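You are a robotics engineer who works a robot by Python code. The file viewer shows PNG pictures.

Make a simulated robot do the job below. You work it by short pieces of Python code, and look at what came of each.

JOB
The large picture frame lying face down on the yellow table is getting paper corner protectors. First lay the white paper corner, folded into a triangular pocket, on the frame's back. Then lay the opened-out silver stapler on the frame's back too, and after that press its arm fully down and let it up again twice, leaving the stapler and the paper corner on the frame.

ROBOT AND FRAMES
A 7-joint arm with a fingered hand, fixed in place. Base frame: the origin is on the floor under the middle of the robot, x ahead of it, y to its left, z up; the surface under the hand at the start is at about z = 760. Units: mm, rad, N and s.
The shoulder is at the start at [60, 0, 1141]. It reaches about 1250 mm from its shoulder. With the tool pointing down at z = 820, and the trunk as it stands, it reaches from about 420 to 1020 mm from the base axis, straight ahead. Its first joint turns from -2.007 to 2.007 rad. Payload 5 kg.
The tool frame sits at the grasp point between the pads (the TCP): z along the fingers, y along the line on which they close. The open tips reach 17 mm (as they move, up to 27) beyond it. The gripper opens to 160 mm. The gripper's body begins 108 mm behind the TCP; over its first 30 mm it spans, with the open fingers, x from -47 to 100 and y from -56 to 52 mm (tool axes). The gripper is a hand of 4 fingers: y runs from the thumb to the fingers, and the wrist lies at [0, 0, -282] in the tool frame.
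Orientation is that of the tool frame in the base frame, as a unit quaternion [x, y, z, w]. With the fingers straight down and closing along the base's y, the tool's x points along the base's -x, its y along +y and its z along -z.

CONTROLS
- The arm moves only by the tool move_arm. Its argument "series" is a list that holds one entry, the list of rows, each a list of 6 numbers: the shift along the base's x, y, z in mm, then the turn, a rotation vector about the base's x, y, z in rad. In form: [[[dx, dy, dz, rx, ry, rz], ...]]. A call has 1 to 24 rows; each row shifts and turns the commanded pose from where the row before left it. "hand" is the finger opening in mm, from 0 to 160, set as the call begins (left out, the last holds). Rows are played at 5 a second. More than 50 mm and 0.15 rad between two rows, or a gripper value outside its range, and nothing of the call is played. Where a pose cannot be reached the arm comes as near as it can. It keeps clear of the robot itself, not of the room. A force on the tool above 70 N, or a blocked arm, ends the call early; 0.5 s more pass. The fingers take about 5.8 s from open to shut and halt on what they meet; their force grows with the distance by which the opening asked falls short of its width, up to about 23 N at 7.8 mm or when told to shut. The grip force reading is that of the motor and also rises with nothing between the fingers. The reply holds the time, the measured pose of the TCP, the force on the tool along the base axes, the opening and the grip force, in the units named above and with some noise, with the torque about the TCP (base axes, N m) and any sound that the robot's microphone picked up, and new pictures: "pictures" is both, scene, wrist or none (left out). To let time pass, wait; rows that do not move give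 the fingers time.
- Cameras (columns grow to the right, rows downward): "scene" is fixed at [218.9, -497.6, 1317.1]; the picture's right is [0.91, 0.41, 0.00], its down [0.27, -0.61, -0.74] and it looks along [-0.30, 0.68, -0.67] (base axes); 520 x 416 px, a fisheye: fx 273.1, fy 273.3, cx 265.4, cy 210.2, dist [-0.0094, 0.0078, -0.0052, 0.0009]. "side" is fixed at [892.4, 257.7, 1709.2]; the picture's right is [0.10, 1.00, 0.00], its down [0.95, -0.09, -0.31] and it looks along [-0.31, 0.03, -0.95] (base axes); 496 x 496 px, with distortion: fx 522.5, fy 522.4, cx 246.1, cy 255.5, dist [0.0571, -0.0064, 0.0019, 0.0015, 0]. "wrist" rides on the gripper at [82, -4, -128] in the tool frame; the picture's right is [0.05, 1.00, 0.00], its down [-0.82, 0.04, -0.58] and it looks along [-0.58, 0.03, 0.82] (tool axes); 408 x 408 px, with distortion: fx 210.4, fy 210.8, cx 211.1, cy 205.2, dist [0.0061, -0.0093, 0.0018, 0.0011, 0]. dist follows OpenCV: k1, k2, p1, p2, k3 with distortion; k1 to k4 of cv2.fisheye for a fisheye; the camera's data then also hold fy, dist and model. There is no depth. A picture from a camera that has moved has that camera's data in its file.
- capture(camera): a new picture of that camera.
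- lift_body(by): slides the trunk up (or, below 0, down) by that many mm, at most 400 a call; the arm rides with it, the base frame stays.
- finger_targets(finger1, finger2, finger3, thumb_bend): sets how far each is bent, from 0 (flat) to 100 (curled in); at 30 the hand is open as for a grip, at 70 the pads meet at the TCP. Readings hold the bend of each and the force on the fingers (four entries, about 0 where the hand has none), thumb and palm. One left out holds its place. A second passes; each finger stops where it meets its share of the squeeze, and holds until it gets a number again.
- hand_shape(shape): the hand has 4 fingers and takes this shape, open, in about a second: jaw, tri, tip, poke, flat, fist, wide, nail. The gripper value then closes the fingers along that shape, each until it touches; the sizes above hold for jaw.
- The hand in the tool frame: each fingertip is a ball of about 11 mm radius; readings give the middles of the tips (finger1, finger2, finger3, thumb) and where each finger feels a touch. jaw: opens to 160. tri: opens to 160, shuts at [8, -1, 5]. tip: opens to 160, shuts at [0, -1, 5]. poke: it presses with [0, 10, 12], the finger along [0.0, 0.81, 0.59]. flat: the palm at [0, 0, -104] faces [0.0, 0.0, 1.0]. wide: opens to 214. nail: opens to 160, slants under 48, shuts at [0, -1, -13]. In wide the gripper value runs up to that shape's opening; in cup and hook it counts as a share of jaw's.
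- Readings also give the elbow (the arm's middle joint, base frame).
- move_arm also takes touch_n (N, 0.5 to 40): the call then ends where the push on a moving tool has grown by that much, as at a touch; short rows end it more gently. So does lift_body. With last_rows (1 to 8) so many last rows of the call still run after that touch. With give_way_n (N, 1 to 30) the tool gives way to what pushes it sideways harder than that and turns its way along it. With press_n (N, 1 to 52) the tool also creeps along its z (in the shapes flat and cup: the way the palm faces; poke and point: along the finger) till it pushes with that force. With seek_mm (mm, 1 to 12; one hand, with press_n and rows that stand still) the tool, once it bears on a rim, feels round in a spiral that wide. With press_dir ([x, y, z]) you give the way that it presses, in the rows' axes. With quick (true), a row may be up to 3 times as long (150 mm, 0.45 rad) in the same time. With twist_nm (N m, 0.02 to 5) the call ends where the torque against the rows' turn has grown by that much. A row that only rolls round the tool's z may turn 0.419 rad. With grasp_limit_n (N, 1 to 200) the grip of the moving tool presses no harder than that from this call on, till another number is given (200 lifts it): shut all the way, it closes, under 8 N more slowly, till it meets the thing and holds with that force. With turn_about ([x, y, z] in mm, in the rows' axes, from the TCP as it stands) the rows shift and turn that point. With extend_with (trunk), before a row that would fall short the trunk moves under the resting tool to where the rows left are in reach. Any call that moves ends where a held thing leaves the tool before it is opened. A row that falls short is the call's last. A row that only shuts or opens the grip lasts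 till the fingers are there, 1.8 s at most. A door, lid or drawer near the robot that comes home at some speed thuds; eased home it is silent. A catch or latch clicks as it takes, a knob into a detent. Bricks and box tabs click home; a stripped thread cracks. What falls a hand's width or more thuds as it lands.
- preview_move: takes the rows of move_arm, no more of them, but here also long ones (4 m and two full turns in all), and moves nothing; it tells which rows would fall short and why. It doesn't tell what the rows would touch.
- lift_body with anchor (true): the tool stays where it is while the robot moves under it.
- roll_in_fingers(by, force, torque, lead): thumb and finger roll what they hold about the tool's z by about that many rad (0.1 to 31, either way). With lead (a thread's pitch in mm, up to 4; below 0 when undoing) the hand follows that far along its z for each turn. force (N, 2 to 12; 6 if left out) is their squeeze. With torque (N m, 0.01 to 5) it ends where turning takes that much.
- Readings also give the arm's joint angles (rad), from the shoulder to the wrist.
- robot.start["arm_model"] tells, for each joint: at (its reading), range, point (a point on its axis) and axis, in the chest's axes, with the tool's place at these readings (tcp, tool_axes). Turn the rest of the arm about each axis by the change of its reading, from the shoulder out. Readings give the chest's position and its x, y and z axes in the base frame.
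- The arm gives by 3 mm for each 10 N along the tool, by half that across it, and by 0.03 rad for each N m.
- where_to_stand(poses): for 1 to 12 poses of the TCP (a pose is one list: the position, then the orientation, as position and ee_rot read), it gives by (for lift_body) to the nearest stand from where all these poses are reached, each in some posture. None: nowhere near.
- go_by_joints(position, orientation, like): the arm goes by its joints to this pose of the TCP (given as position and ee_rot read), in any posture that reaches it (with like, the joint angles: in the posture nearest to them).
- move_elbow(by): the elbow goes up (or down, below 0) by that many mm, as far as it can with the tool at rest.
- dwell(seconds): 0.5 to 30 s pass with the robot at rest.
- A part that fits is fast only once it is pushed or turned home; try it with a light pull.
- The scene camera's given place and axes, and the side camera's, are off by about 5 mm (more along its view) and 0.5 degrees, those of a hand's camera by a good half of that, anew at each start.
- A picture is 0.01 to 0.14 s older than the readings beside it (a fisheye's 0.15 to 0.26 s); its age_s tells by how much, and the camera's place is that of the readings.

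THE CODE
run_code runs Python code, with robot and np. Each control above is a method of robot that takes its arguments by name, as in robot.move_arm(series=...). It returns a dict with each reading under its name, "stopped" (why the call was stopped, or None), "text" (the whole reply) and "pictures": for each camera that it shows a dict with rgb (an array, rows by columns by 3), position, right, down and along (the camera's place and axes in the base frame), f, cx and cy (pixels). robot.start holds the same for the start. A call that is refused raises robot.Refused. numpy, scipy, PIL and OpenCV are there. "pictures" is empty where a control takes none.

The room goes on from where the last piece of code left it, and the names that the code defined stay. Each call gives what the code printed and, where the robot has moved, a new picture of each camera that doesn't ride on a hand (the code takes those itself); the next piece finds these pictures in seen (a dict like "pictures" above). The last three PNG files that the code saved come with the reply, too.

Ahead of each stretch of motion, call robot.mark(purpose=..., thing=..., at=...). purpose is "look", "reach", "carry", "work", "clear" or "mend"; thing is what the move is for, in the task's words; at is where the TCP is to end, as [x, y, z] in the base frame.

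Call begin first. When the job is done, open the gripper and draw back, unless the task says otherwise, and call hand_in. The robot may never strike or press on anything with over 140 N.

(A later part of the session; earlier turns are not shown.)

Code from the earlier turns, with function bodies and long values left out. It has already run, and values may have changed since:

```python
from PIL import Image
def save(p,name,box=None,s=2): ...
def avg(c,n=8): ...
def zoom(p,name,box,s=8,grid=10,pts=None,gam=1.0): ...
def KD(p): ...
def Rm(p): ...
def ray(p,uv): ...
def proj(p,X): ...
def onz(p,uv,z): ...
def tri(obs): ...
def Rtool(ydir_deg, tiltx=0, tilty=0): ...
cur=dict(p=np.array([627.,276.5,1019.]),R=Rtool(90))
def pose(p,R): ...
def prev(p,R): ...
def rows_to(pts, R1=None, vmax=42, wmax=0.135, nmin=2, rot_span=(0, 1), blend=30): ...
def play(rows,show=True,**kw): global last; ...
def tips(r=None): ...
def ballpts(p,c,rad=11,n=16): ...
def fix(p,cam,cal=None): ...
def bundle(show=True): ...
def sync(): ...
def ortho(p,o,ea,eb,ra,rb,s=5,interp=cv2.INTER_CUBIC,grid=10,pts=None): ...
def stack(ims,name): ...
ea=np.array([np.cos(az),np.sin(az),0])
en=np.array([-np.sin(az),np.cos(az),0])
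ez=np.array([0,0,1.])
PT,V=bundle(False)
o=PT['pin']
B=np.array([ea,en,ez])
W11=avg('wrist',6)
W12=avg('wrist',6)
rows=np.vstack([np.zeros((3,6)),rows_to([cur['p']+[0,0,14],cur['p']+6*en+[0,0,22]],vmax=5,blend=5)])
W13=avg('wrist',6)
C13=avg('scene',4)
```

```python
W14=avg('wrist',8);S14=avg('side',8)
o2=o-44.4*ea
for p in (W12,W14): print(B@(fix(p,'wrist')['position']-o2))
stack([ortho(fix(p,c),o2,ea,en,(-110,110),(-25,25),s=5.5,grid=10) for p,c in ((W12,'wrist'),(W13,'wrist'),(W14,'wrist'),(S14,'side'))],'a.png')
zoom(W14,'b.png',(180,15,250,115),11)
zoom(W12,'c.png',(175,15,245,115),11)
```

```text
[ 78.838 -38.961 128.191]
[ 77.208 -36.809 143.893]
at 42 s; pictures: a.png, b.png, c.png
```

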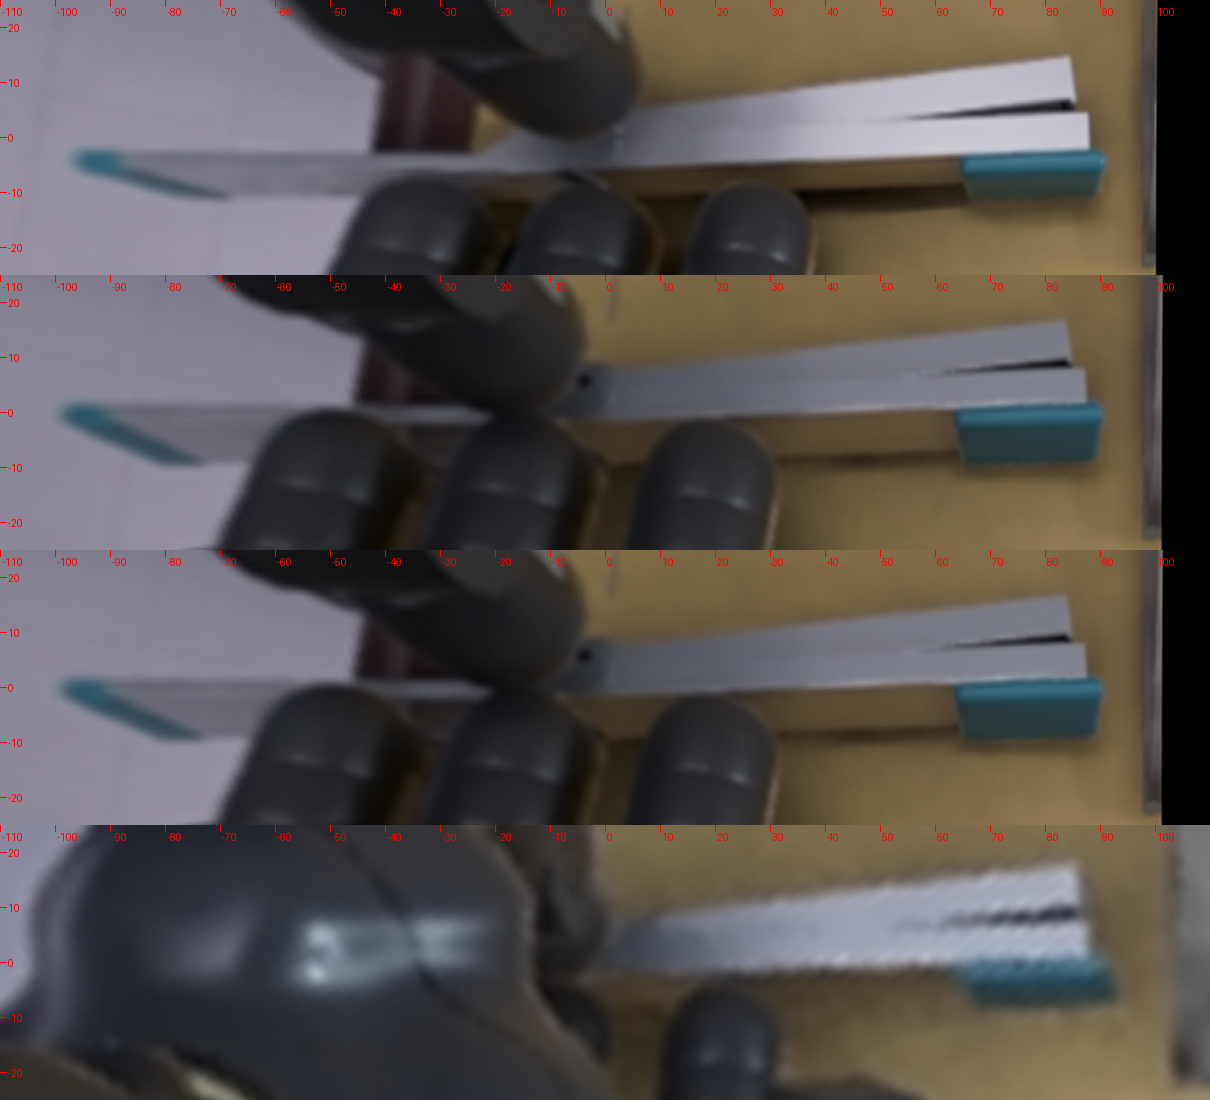

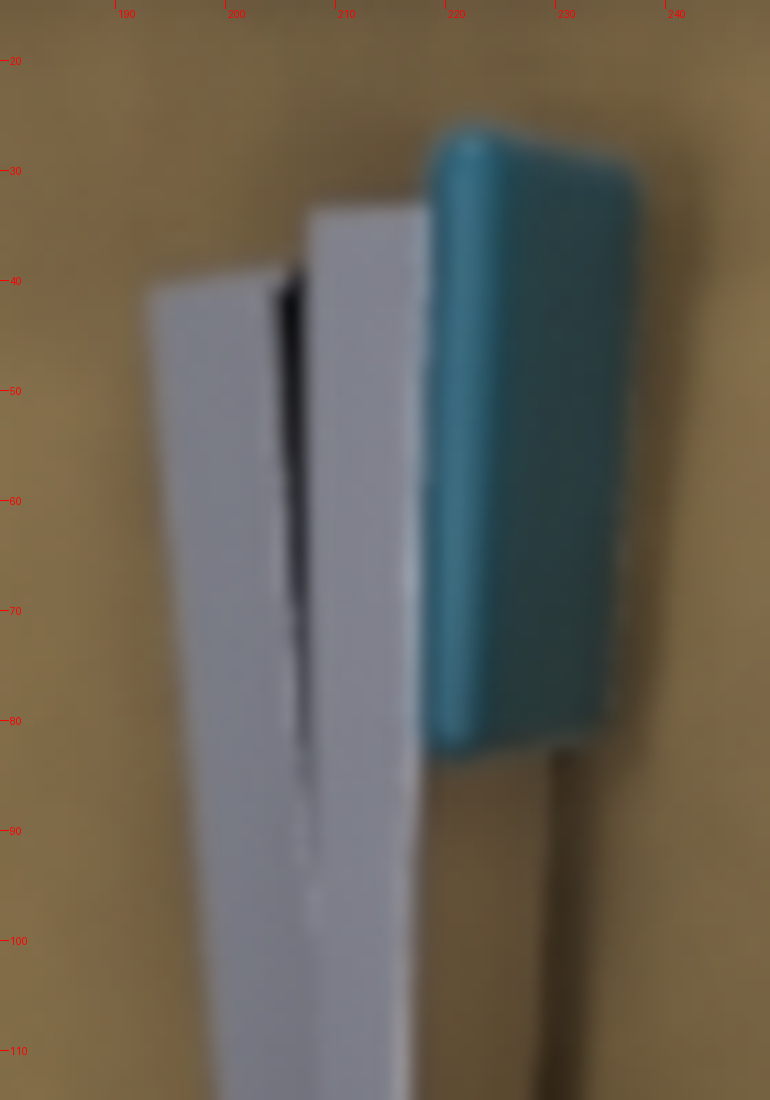

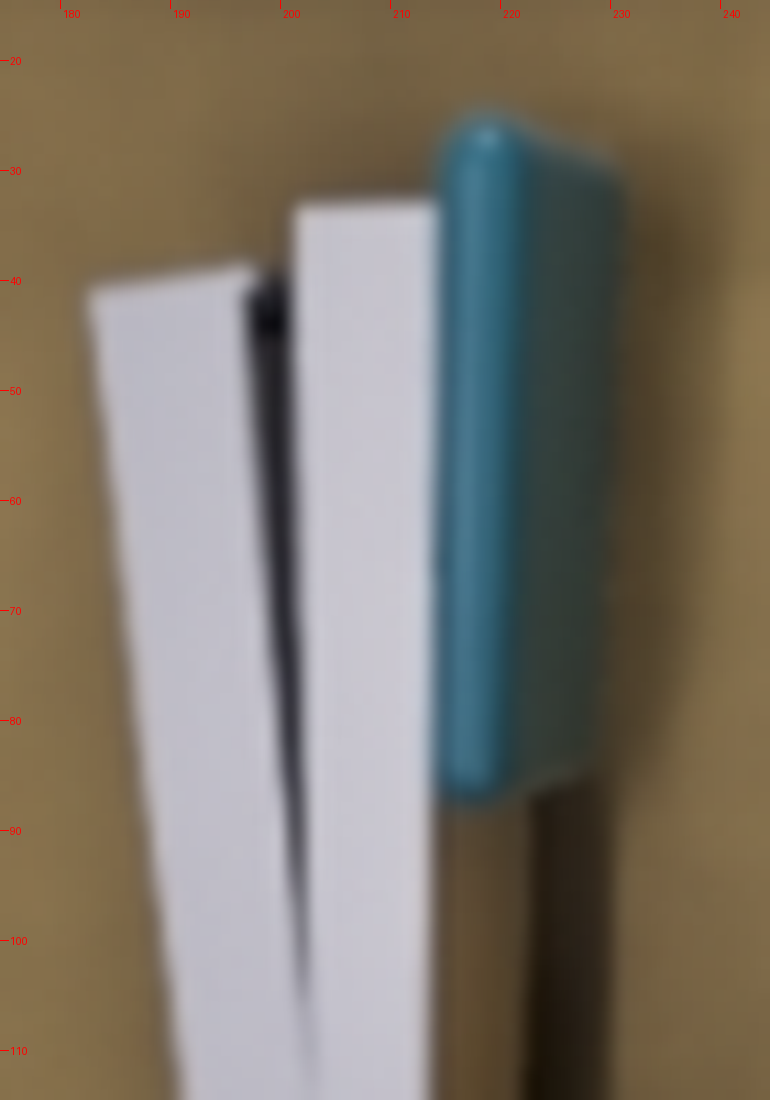

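```python
TZ=760.0
def st(a,n,z): return np.r_[o2[:2],TZ]+a*ea+n*en+z*ez
def inst(X): return (np.array(X)-np.r_[o2[:2],TZ])@B.T
Rv=Rtool(-33,0)
foff=Rv.apply([0,28,6.3])
sync()
robot.mark(purpose='mend',thing='silver stapler',at=(st(22,3,27.5)-foff).round().tolist())
r=play(rows_to([st(22,-19,18)-foff],Rv,vmax=8,nmin=8),hand=34,grasp_limit_n=200)
print(inst(tips()))
W15=avg('wrist',6)
stack([ortho(fix(W15,'wrist'),o2,ea,en,(-110,110),(-35,45),s=5.5,grid=10)],'a.png')
```

```text
time_s: 43.9
position: [679.9, 93.9, 785.8]
ee_rot: [0.879, 0.476, 0.0, 0.0]
contact_force: [-0.1, -1.0, 0.1]
wrist_torque: [-0.03, 0.01, -0.02]
gripper_width: 32.6
grasp_force: 0.1
shape: jaw
bend: [62.0, 62.0, 62.0, 62.0]
finger forces: [0.0, 0.1, 0.0, 0.1, 0.0, 0.0]
fingertips: [[29.9, 26.9, 6.1], [-0.5, 26.3, 6.4], [-29.5, 26.3, 6.9], [0.5, -30.3, 4.1]]
joint angles: [-0.265, 0.796, -0.147, 1.897, 0.239, 0.468, 0.527]
elbow: [435.5, 97.2, 1462.5]
joints allow a turn about the tool's z of: [3.142, -4.712]
trunk travel left (down, up): [-496.0, 494.0]
chest position: [0.9, 0.8, 1141.1]
chest axes: [[1.0, 0.0, -0.0001], [0.0, 1.0, -0.0003], [0.0001, 0.0003, 1.0]]
cmd [679.226  95.342 784.3  ] rot err [ 0.     0.    -0.002]
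[[ 50.992 -18.305  19.7  ]
 [ 20.588 -18.699  19.4  ]
 [ -8.396 -19.647  18.9  ]
 [ 19.738  37.903  21.7  ]]
at 44 s; pictures: scene, side, a.png
```

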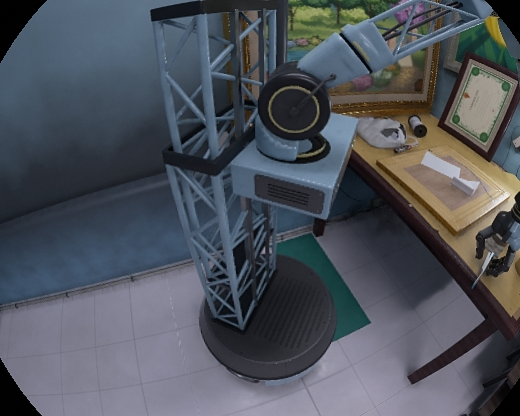

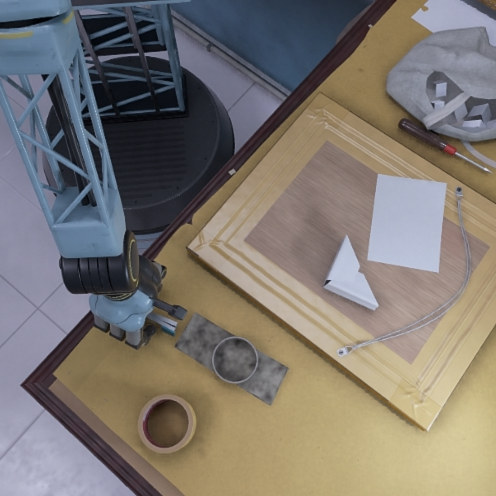

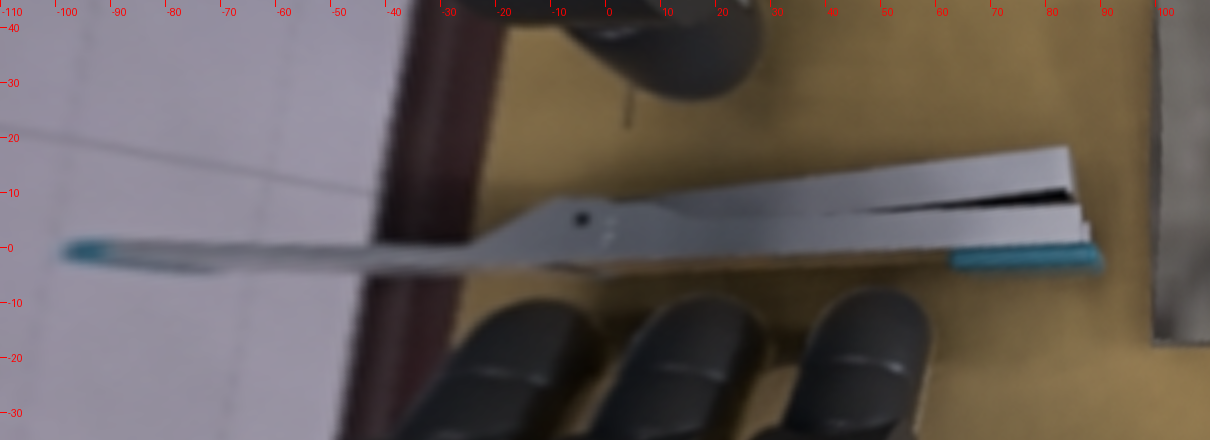

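```python
e2=Rv.apply([0,-1,0])
rows=[np.r_[2.6*e2+1.0*ez,0,0,0]]*2+[np.r_[2.0*e2+1.2*ez,0,0,0]]*6+[np.r_[2*e2+0.3*ez,0,0,0]]*3
r=play(rows,touch_n=5)
print(inst(tips()))
W16=avg('wrist',6)
stack([ortho(fix(W16,'wrist'),o2,ea,en,(-110,110),(-25,65),s=5.5,grid=10)],'a.png')
print(inst(fix(W16,'wrist')['position']))
```

```text
time_s: 46.6
position: [658.5, 107.3, 795.2]
ee_rot: [0.879, 0.476, 0.0, 0.0]
contact_force: [-0.4, 0.3, -0.1]
wrist_torque: [-0.03, 0.03, -0.01]
gripper_width: 32.6
grasp_force: 0.0
shape: jaw
bend: [62.0, 62.0, 62.0, 62.0]
finger forces: [0.0, 0.0, 0.0, 0.0, 0.0, 0.0]
fingertips: [[29.9, 26.9, 6.1], [-0.5, 26.3, 6.4], [-29.5, 26.3, 6.9], [0.5, -30.3, 4.1]]
joint angles: [-0.295, 0.761, -0.15, 1.948, 0.243, 0.452, 0.546]
elbow: [419.9, 101.9, 1475.3]
joints allow a turn about the tool's z of: [3.142, -4.712]
trunk travel left (down, up): [-496.0, 494.0]
chest position: [1.0, 0.6, 1141.1]
chest axes: [[1.0, 0.0, -0.0001], [0.0, 1.0, -0.0001], [0.0001, 0.0001, 1.0]]
cmd [659.768 107.978 794.4  ] rot err [ 0.     0.    -0.002]
[[49.694  6.911 29.1  ]
 [19.29   6.517 28.8  ]
 [-9.694  5.569 28.3  ]
 [18.44  63.119 31.1  ]]
[100.001  39.023 161.751]
at 47 s; pictures: scene, side, a.png
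```

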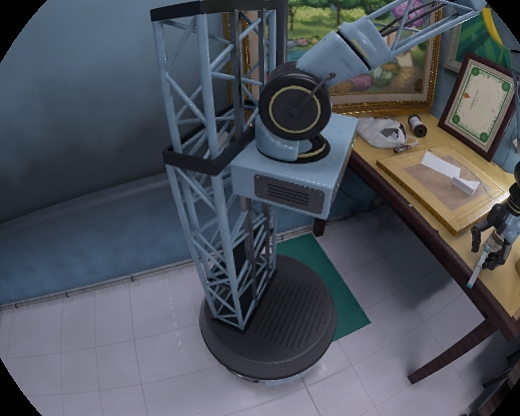

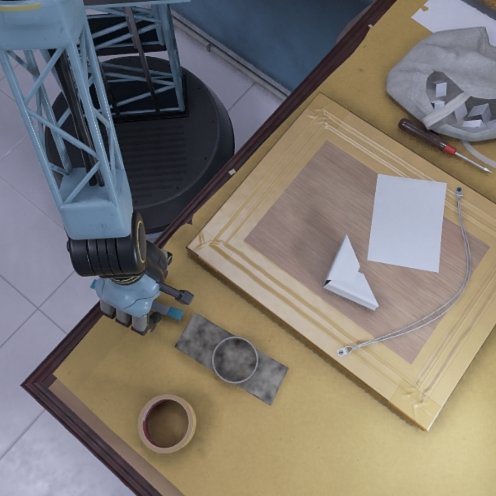

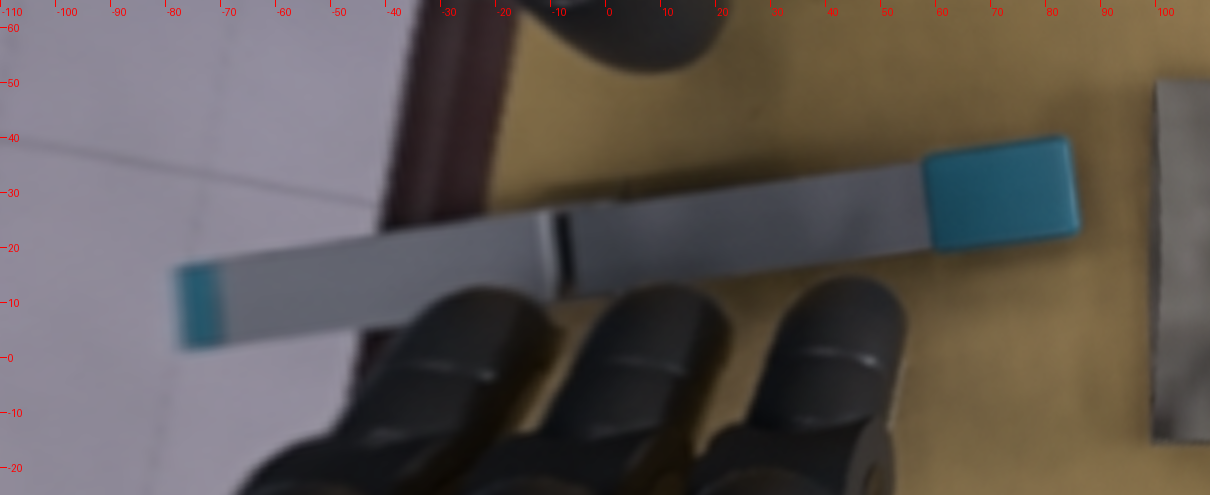

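```python
W16=avg('wrist',8);S16=avg('side',8);C16=avg('scene',10)
zoom(W16,'a.png',(190,45,270,280),5)
zoom(S16,'b.png',(80,260,200,340),9)
zoom(C16,'c.png',(455,225,510,300),13)
```

```text
at 47 s; pictures: a.png, b.png, c.png
```

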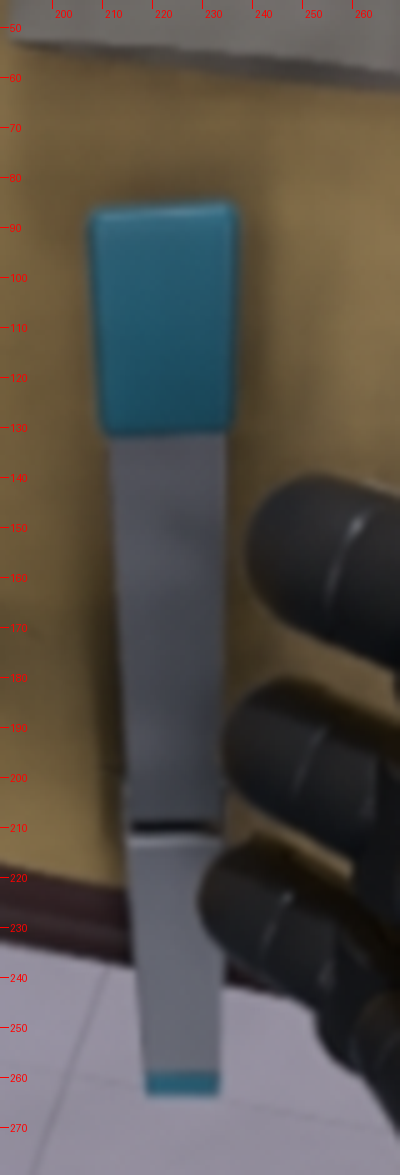

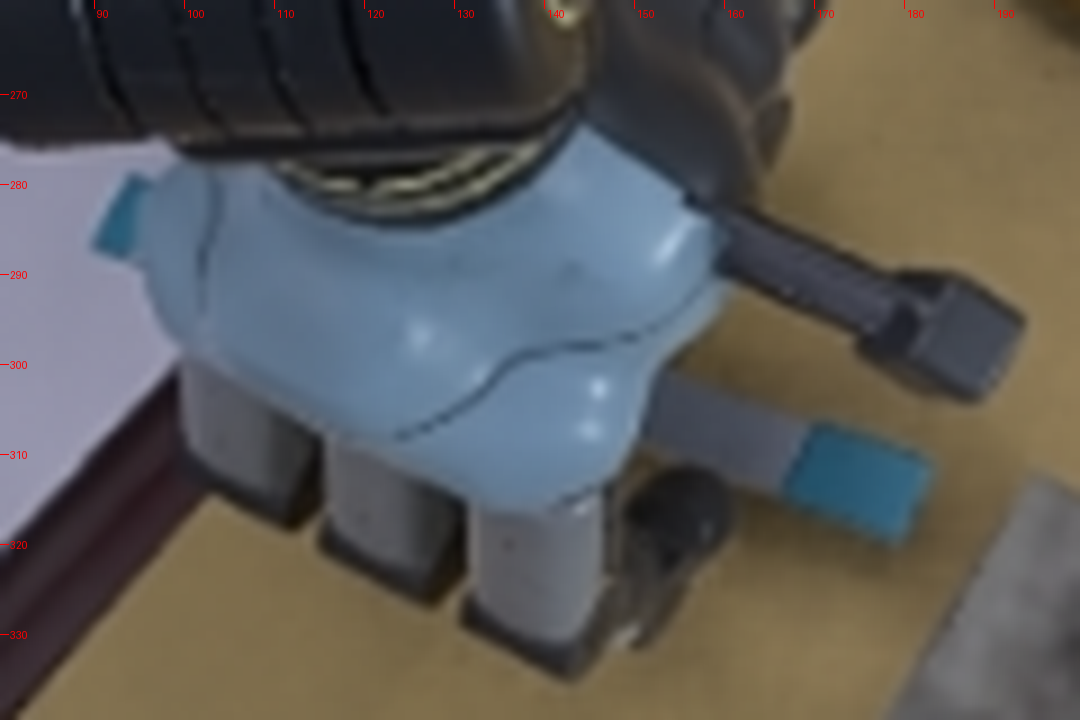

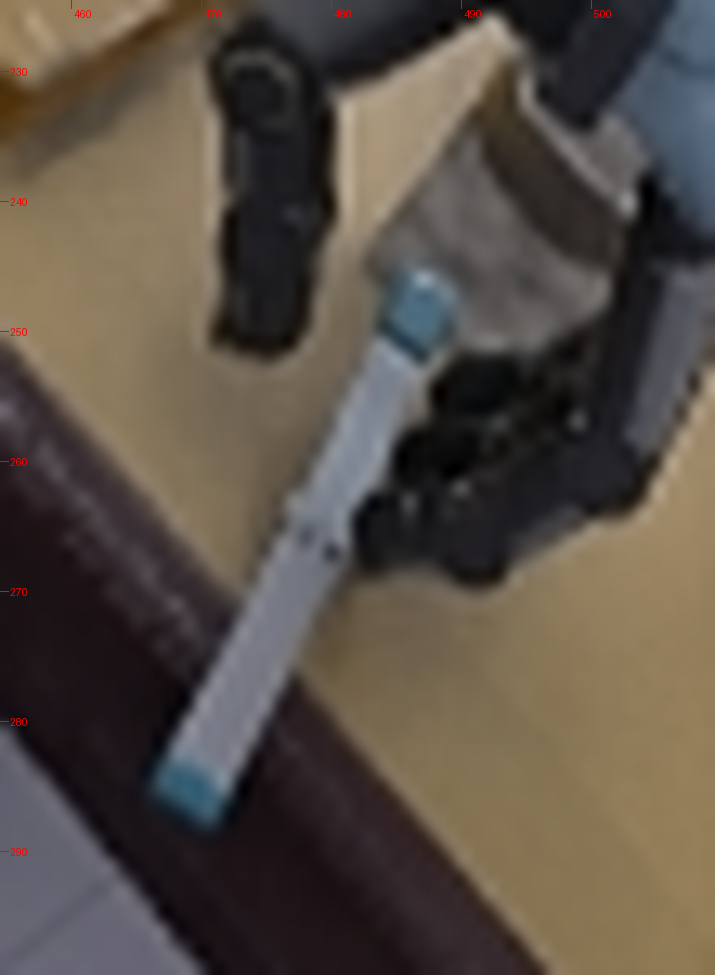

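```python
w,s_,c_=fix(W16,'wrist'),fix(S16,'side'),fix(C16,'scene')
for n,ob in dict(tail=[(w,(226,263.5)),(s_,(91.8,282.7)),(c_,(468.5,287))],tail2=[(w,(226,263.5)),(s_,(91.8,282.7))],padfront=[(w,(222.3,85.3)),(s_,(181.7,315.7)),(c_,(487.5,245.5))],padrear=[(w,(223,131.5)),(s_,(168.5,310.3)),(c_,(485.5,250.5))],gap=[(w,(224,211)),(c_,(479,266.3))]).items():
    X,e=tri(ob); print(n,inst(X),e)
print(inst(w['position']))
Ph=onz(w,(222.6,108),TZ+24); Pg=onz(w,(224,210),TZ+12.5); print(inst(Ph),inst(Pg),np.degrees(np.arctan2(*(Ph-Pg)[[1,0]])))
```

```text
tail [-97.528   4.744  -0.8  ] [1.1, 0.9, 1.0]
tail2 [-95.93    5.252   1.3  ] [0.5, 0.5]
padfront [87.279 31.968 24.6  ] [1.0, 1.4, 1.3]
padrear [60.949 28.426 22.5  ] [0.9, 1.0, 0.7]
gap [-11.789  17.413  12.7  ] [1.2, 1.2]
[ 99.988  39.013 161.751]
[74.325 30.205 24.   ] [-10.766  18.704  12.5  ] 62.697803385425615
at 47 s; pictures: none, as the robot has not moved
```

```python
sa=(Ph-Pg)*[1,1,0]; sa/=np.linalg.norm(sa)
G=Pg*[1,1,0]+sa*(4.5+41)+[0,0,TZ+11.5]
Rg=Rtool(62.7-90,-3.5)
tcp_g=G-Rg.apply([0,-1.6,5.2]); print(tcp_g)
sync()
robot.mark(purpose='reach',thing='silver stapler',at=tcp_g.round().tolist())
rows=np.vstack([rows_to([tcp_g+[0,0,15],tcp_g+[0,0,2]],Rg,vmax=5,blend=8,rot_span=(0,.7)),[[0,0,-1,0,0,0]]*7])
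r=play(rows,touch_n=2.5)
print(inst(tips()))
W17=avg('wrist',4)
stack([ortho(fix(W17,'wrist'),o2,ea,en,(-110,110),(-25,75),s=5.5,grid=10)],'a.png')
```

```text
[675.037 114.722 776.788]
time_s: 49.4
position: [674.9, 116.0, 780.5]
ee_rot: [0.854, 0.519, 0.016, 0.026]
contact_force: [0.0, 0.3, 0.8]
wrist_torque: [0.0, 0.01, -0.03]
gripper_width: 32.7
grasp_force: 0.0
shape: jaw
bend: [62.0, 62.0, 62.0, 62.0]
finger forces: [0.0, 0.0, 0.1, 0.0, 1.0, 0.0]
fingertips: [[29.9, 26.9, 6.1], [-0.5, 26.3, 6.4], [-29.5, 26.3, 6.9], [0.5, -30.3, 4.1]]
touch: [-, -, -, [-0.2, -32.7, 19.6]]
joint angles: [-0.328, 0.792, -0.159, 1.93, 0.199, 0.387, 0.517]
elbow: [426.1, 116.5, 1461.0]
joints allow a turn about the tool's z of: [3.316, -4.712]
trunk travel left (down, up): [-496.0, 494.0]
chest position: [0.9, 0.6, 1141.1]
chest axes: [[1.0, 0.0, -0.0001], [0.0, 1.0, -0.0001], [0.0001, 0.0001, 1.0]]
stopped in row 10: the force on the tool changed by as much as was asked; the commanded pose now lies on the row's line, as far along as the tool got
cmd [674.9 116.  780.5] rot err [0. 0. 0.]
[[68.694  1.333 16.064]
 [38.483 -2.1   15.717]
 [ 9.74  -5.954 15.208]
 [32.006 54.173 14.558]]
at 49 s; pictures: scene, side, a.png
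```

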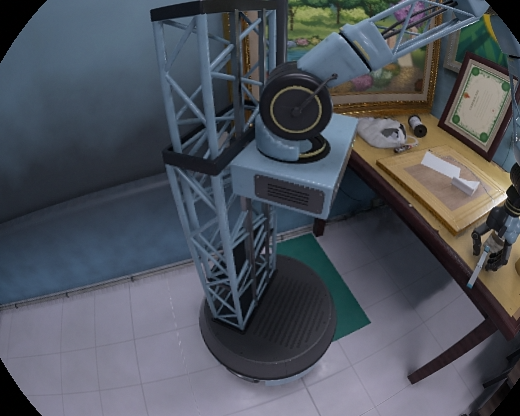

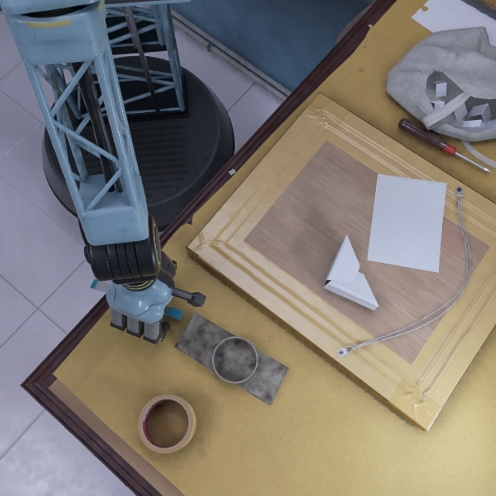

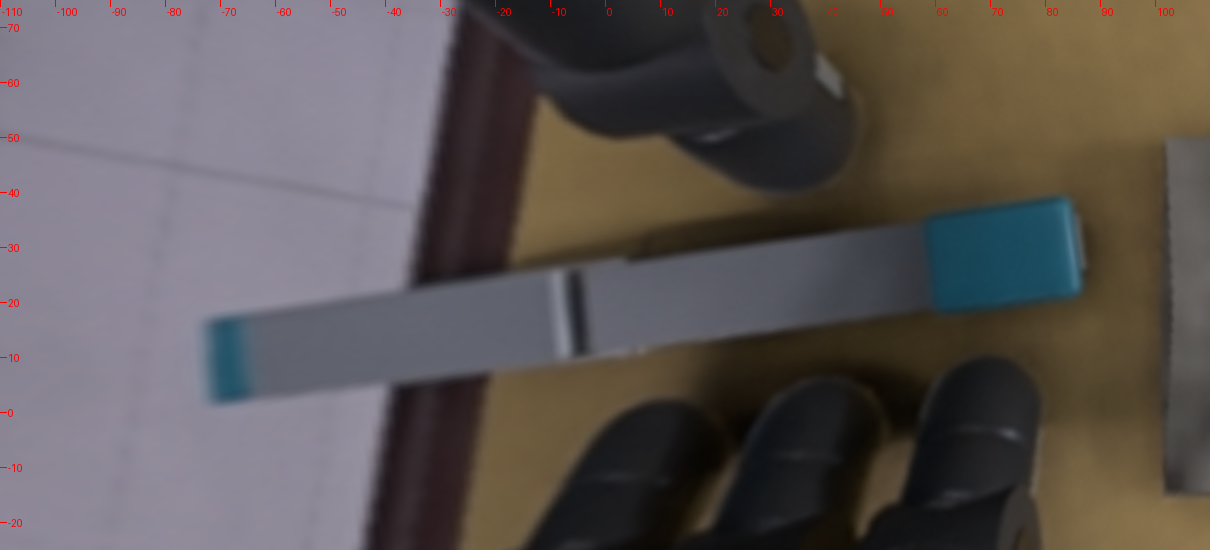

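```python
Rg=Rtool(62.7-90,0)
sn=np.cross(ez,sa)
rows=np.vstack([rows_to([cur['p']+3*sa-0.8*sn+[0,0,-1.8]],Rg,vmax=5,nmin=2),np.zeros((8,6))])
r=play(rows,hand=4,grasp_limit_n=12)
print(inst(tips()))
W18=avg('wrist',4)
stack([ortho(fix(W18,'wrist'),o2,ea,en,(-110,110),(-25,75),s=5.5,grid=10)],'a.png')
```

```text
time_s: 51.5
position: [677.9, 116.7, 780.4]
ee_rot: [0.853, 0.522, -0.001, 0.002]
contact_force: [-0.4, -0.9, -0.1]
mean force: [-0.2, 0.03, 0.38]
wrist_torque: [-0.02, 0.02, 0.0]
gripper_width: 12.8
grasp_force: 11.7
shape: jaw
bend: [67.0, 67.0, 67.0, 66.0]
finger forces: [4.0, 3.0, 4.5, 0.0, 11.5, 0.0]
fingertips: [[30.3, 16.7, 5.9], [0.3, 16.8, 5.8], [-30.0, 15.5, 7.0], [-0.4, -19.7, 3.5]]
touch: [[30.9, 9.1, 6.4], [0.1, 7.7, 5.4], [-29.8, 7.3, 7.2], [0.2, -10.1, 4.4]]
joint angles: [-0.291, 0.806, -0.131, 1.888, 0.202, 0.459, 0.492]
elbow: [434.4, 106.6, 1453.4]
joints allow a turn about the tool's z of: [3.316, -4.538]
trunk travel left (down, up): [-496.0, 494.0]
chest position: [0.9, 0.6, 1141.1]
chest axes: [[1.0, 0.0, -0.0001], [0.0, 1.0, -0.0001], [0.0001, 0.0001, 1.0]]
cmd [676.987 118.299 778.7  ] rot err [-0.004 -0.     0.004]
[[70.052  9.942 14.425]
 [40.353  5.705 14.639]
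 [10.159  2.809 13.551]
 [34.632 41.766 16.855]]
at 52 s; pictures: scene, side, a.png
```

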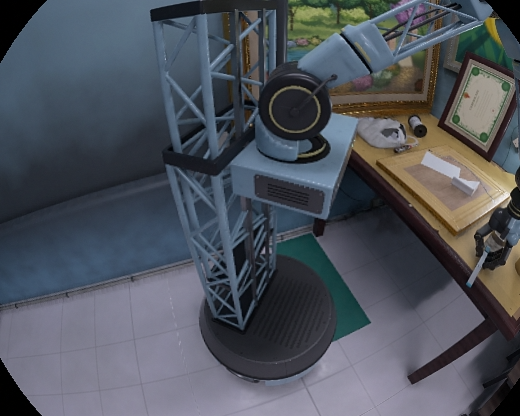

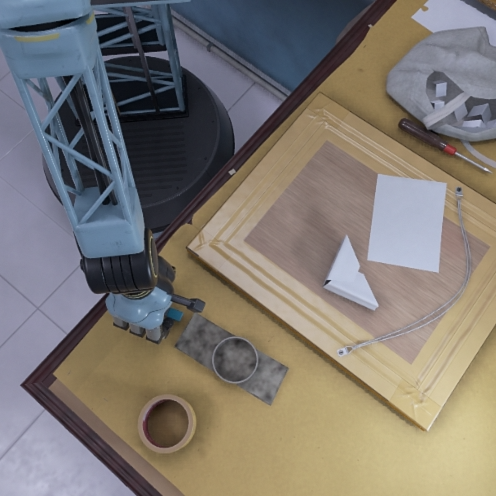

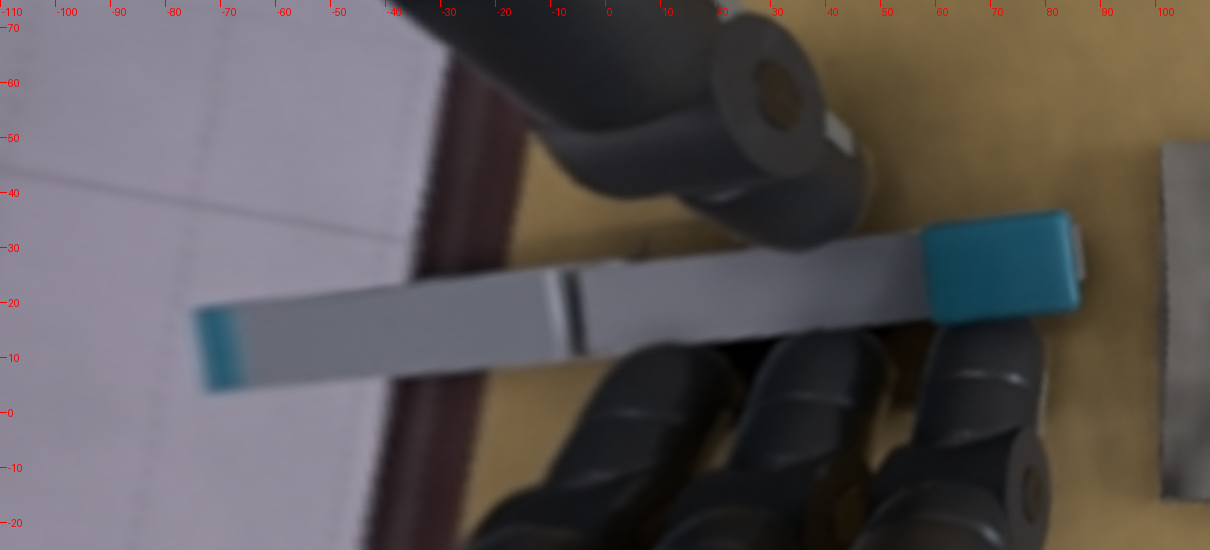

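```python
robot.mark(purpose='carry',thing='silver stapler',at=[500,440,806])
sync()
r=play(rows_to([cur['p']+[0,0,16],cur['p']+[0,5,27]],vmax=7,blend=8))
W19=avg('wrist',4);C19=avg('scene',6);S19=avg('side',4)
zoom(W18,'a.png',(170,55,270,300),4);zoom(W19,'b.png',(170,55,270,300),4)
a=Image.open('a.png');b=Image.open('b.png');im=Image.new('RGB',(800,a.height));im.paste(a,(0,0));im.paste(b,(400,0));im.save('d.png')
zoom(C19,'c.png',(455,215,520,300),12)
```

```text
time_s: 53.0
position: [679.8, 122.1, 805.0]
ee_rot: [0.853, 0.522, -0.001, 0.002]
contact_force: [0.2, 0.2, -0.4]
wrist_torque: [0.02, -0.06, 0.01]
gripper_width: 12.7
grasp_force: 11.9
shape: jaw
bend: [67.0, 67.0, 67.0, 66.0]
finger forces: [4.0, 3.1, 4.3, 0.0, 11.4, 0.1]
fingertips: [[30.3, 16.7, 5.9], [0.3, 16.8, 5.8], [-30.0, 15.5, 7.0], [-0.4, -19.7, 3.5]]
touch: [[30.6, 8.9, 6.3], [0.0, 7.9, 6.3], [-31.1, 6.7, 7.4], [0.4, -10.0, 3.8]]
joint angles: [-0.307, 0.766, -0.141, 1.89, 0.197, 0.497, 0.506]
elbow: [420.8, 106.0, 1471.8]
joints allow a turn about the tool's z of: [3.316, -4.538]
trunk travel left (down, up): [-496.0, 494.0]
chest position: [0.7, 0.7, 1141.1]
chest axes: [[1.0, 0.0, 0.0001], [0.0, 1.0, -0.0002], [-0.0001, 0.0002, 1.0]]
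cmd [677.9 121.7 807.4] rot err [-0.004 -0.     0.004]
at 53 s; pictures: scene, side, b.png, d.png, c.png
```

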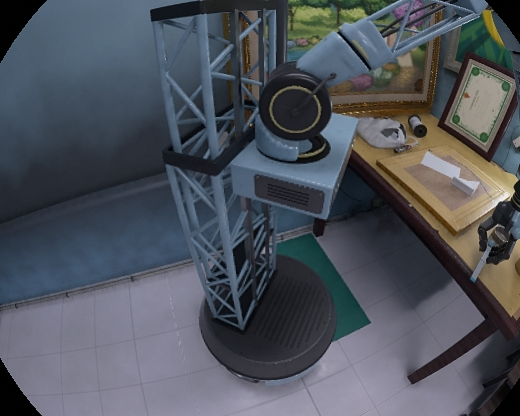

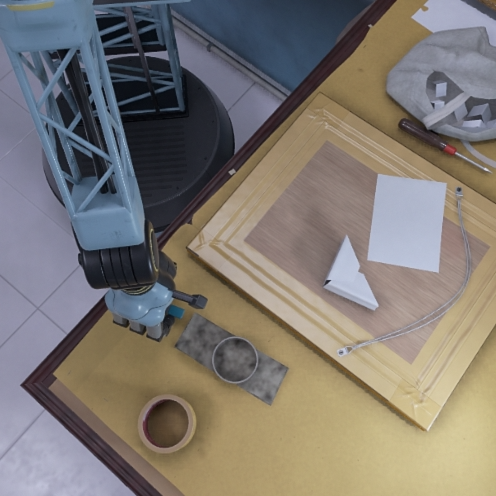

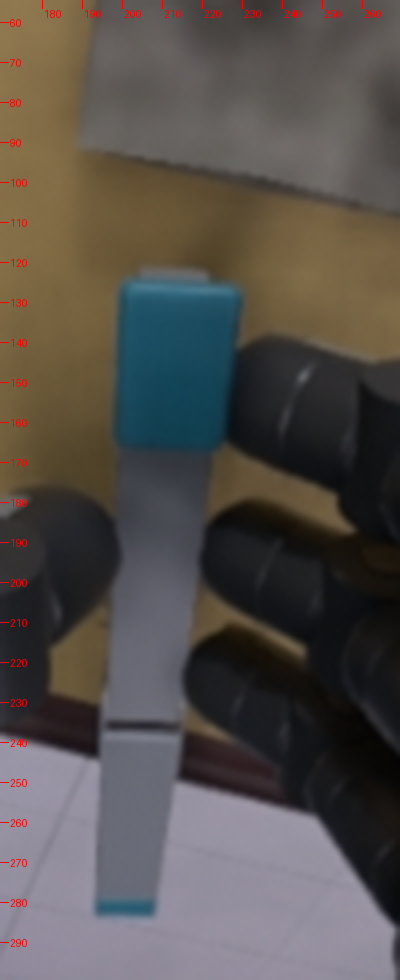

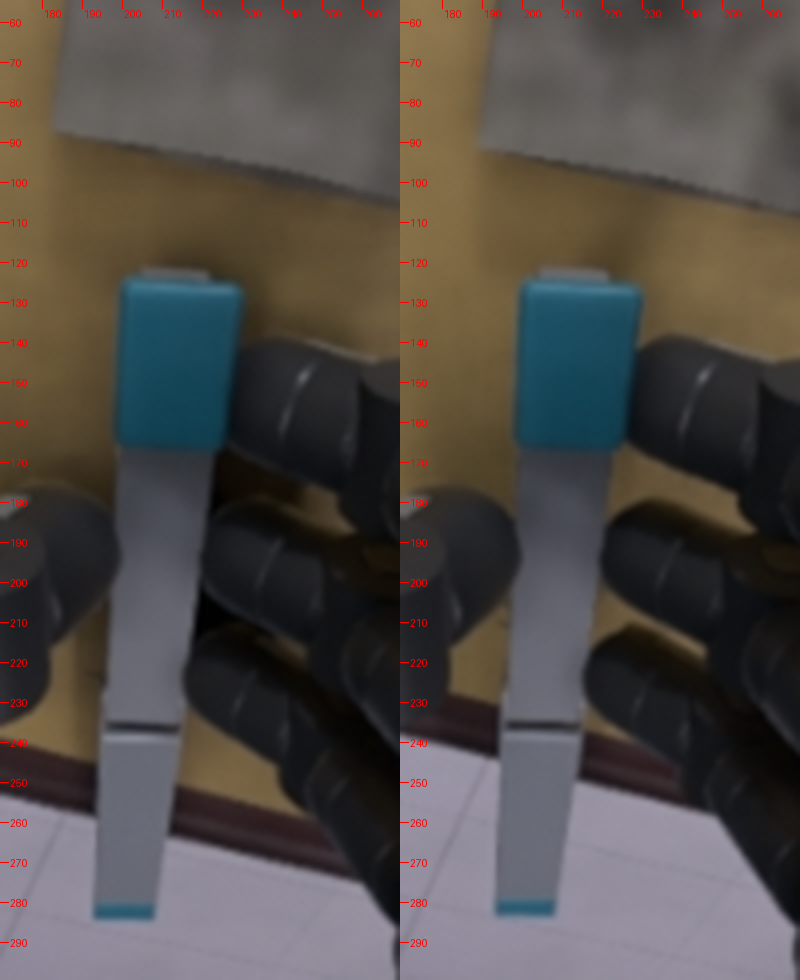

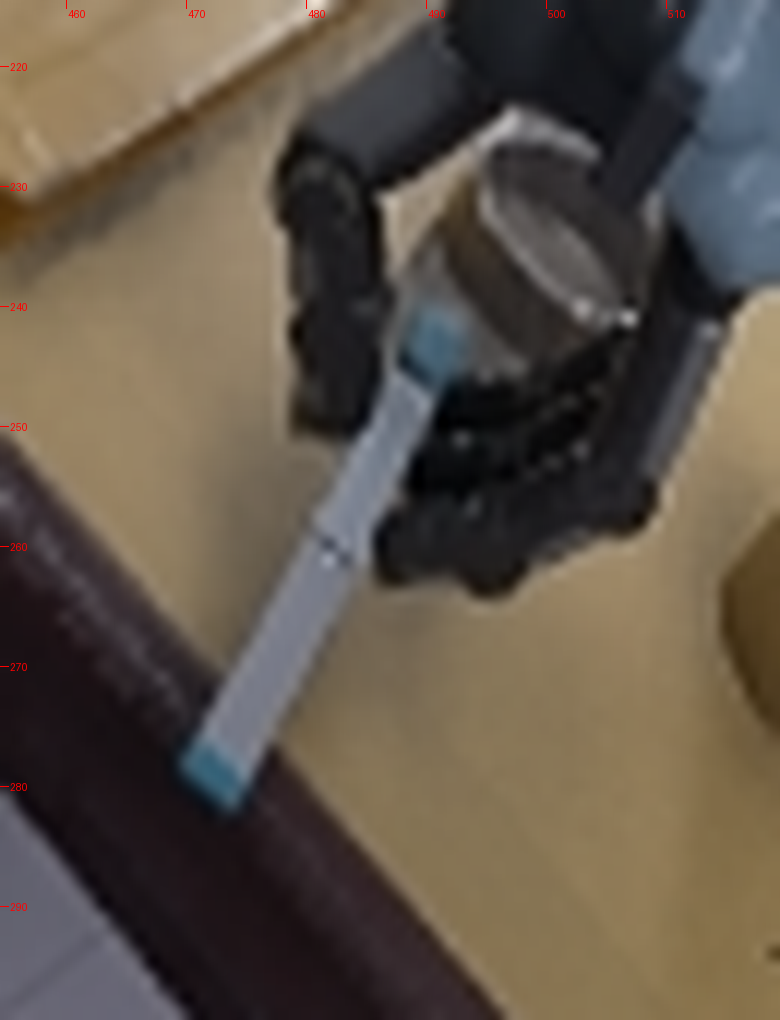

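```python
Rl=Rtool(35,0)
sync()
rows=rows_to([[672,150,858],[500,420,858],[481,451,840],[481,451,818]],Rl,vmax=30,wmax=0.1,blend=40,rot_span=(0.1,.88))
print(len(rows),robot.preview_move(series=[rows.tolist()])['text'])
robot.mark(purpose='carry',thing='silver stapler',at=[481,451,805])
r=play(rows)
W20=avg('wrist',4);C20=avg('scene',6)
zoom(W20,'b.png',(0,0,408,408),2.6,grid=20)
zoom(C20,'c.png',(400,130,500,230),10)
```

```text
17 every row is in reach
fingertips at the last pose, as now bent (base frame): [[476.0, 485.0, 813.0], [493.0, 461.0, 813.0], [510.0, 436.0, 812.0], [463.0, 440.0, 815.0]]
time_s: 56.9
position: [479.0, 451.6, 818.0]
ee_rot: [0.46, 0.888, -0.001, 0.0]
contact_force: [0.1, -0.1, -0.1]
wrist_torque: [0.01, 0.03, 0.02]
gripper_width: 12.7
grasp_force: 12.4
shape: jaw
bend: [67.0, 67.0, 67.0, 66.0]
finger forces: [4.0, 3.1, 4.3, 0.0, 11.3, 0.1]
fingertips: [[30.3, 16.7, 5.9], [0.3, 16.8, 5.8], [-30.0, 15.5, 7.0], [-0.4, -19.7, 3.5]]
touch: [[31.2, 8.3, 5.6], [-0.4, 8.6, 5.4], [-30.5, 7.8, 6.5], [-0.6, -9.9, 5.5]]
joint angles: [-0.764, 0.723, 0.073, 1.934, -0.105, 0.49, 0.298]
elbow: [320.5, 253.1, 1485.3]
joints allow a turn about the tool's z of: [3.665, -4.189]
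trunk travel left (down, up): [-496.0, 494.0]
chest position: [0.9, 0.8, 1141.1]
chest axes: [[1.0, 0.0, -0.0001], [0.0, 1.0, -0.0003], [0.0001, 0.0003, 1.0]]
cmd [481. 451. 818.] rot err [-0.002  0.001  0.004]
at 57 s; pictures: scene, side, b.png, c.png
```

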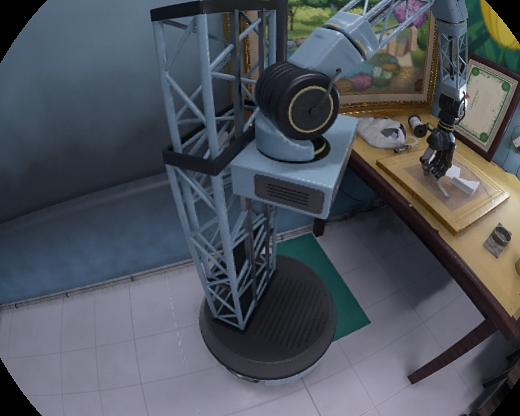

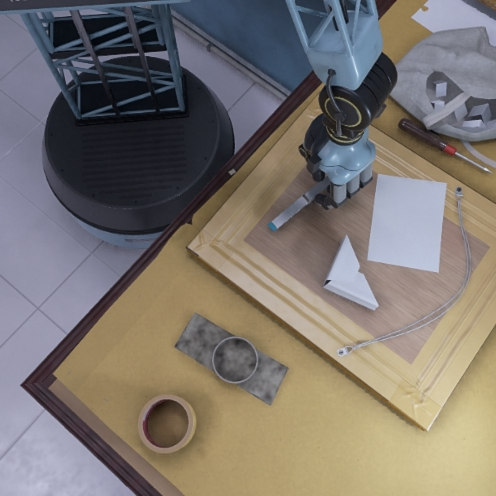

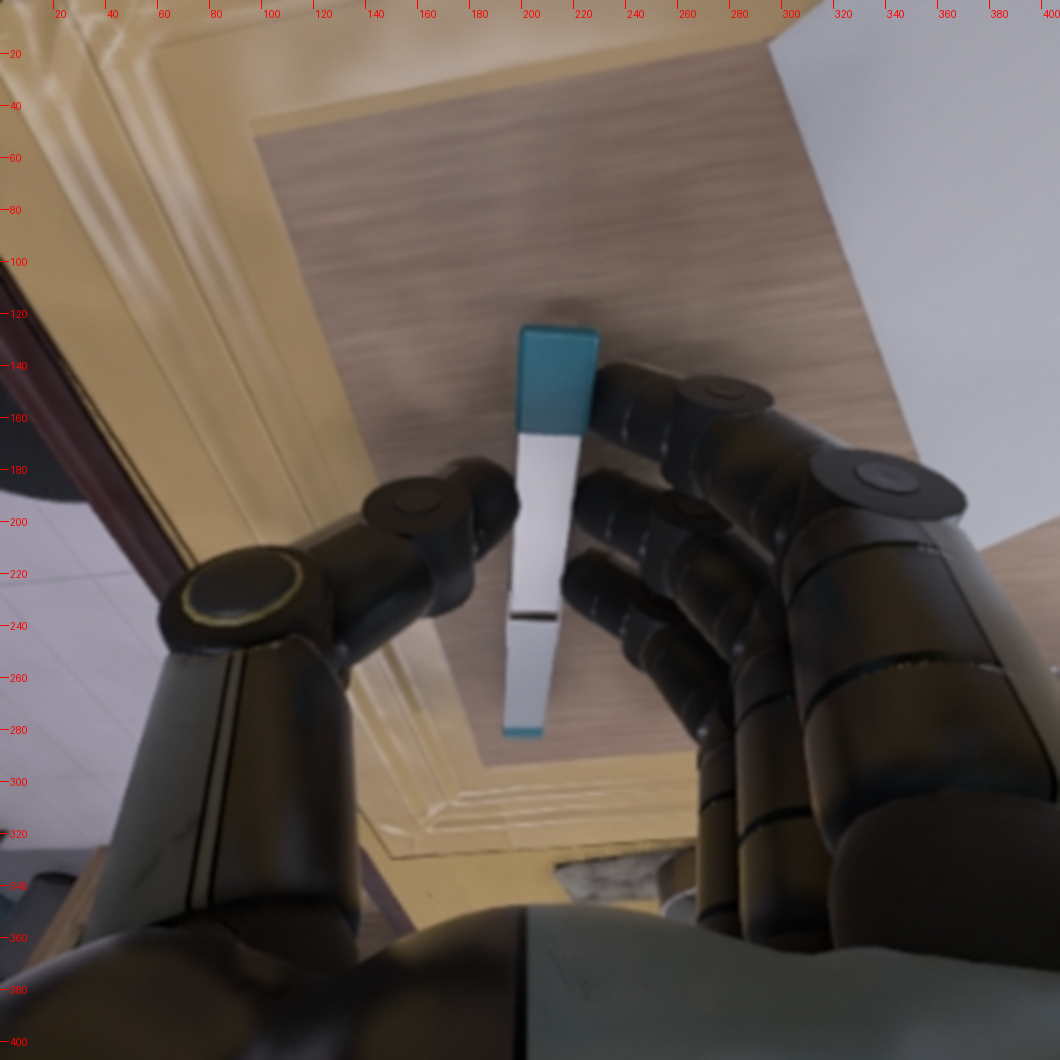

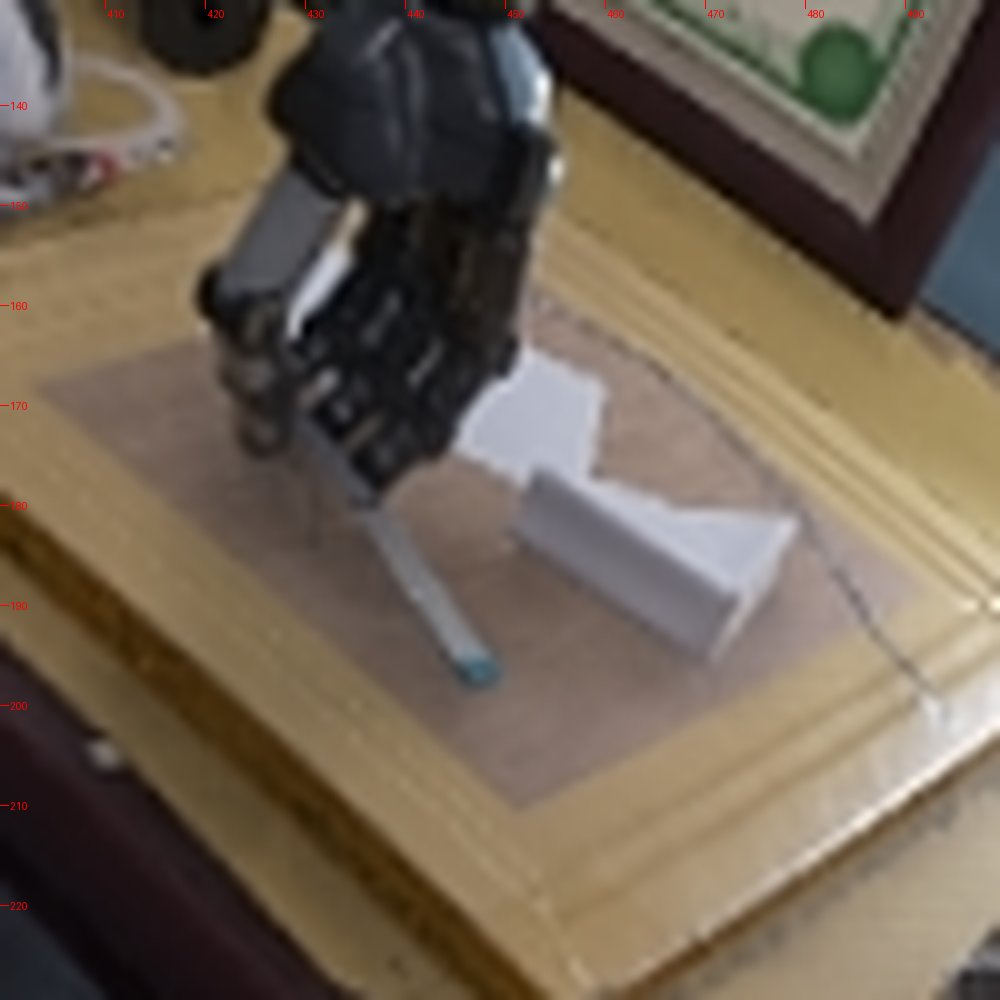

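```python
rows=[[0,0,-2.5,0,0,0]]*3+[[0,0,-1.5,0,0,0]]+[[0,0,-0.8,0,0,0]]*7
r=play(rows,touch_n=1.5)
W21=avg('wrist',4)
def pair(ps,name,box,s):
    ims=[]
    for p in ps: zoom(p,'/tmp/t.bmp',box,s); ims.append(Image.open('/tmp/t.bmp').copy())
    im=Image.new('RGB',(sum(i.width for i in ims),ims[0].height)); x=0
    for i in ims: im.paste(i,(x,0)); x+=i.width
    im.save(name)
pair([W20,W21],'d.png',(165,105,255,300),5.5)
```

```text
time_s: 59.4
position: [478.7, 450.4, 804.8]
ee_rot: [0.46, 0.888, 0.0, 0.001]
contact_force: [0.6, 0.5, -0.3]
wrist_torque: [-0.06, 0.05, 0.01]
gripper_width: 12.7
grasp_force: 12.6
shape: jaw
bend: [67.0, 67.0, 67.0, 66.0]
finger forces: [3.9, 3.0, 4.4, 0.0, 11.3, 0.1]
fingertips: [[30.3, 16.7, 5.9], [0.3, 16.8, 5.8], [-30.0, 15.5, 7.0], [-0.4, -19.7, 3.5]]
touch: [[31.7, 9.0, 5.4], [-0.2, 8.1, 6.6], [-30.3, 7.0, 7.0], [-0.1, -10.4, 3.9]]
joint angles: [-0.768, 0.747, 0.07, 1.93, -0.106, 0.469, 0.3]
elbow: [322.8, 257.3, 1476.2]
joints allow a turn about the tool's z of: [3.665, -4.189]
trunk travel left (down, up): [-496.0, 494.0]
chest position: [0.9, 0.8, 1141.1]
chest axes: [[1.0, 0.0, -0.0001], [0.0, 1.0, -0.0003], [0.0001, 0.0003, 1.0]]
cmd [481.  451.  803.4] rot err [-0.001 -0.002  0.004]
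at 59 s; pictures: scene, side, d.png
```

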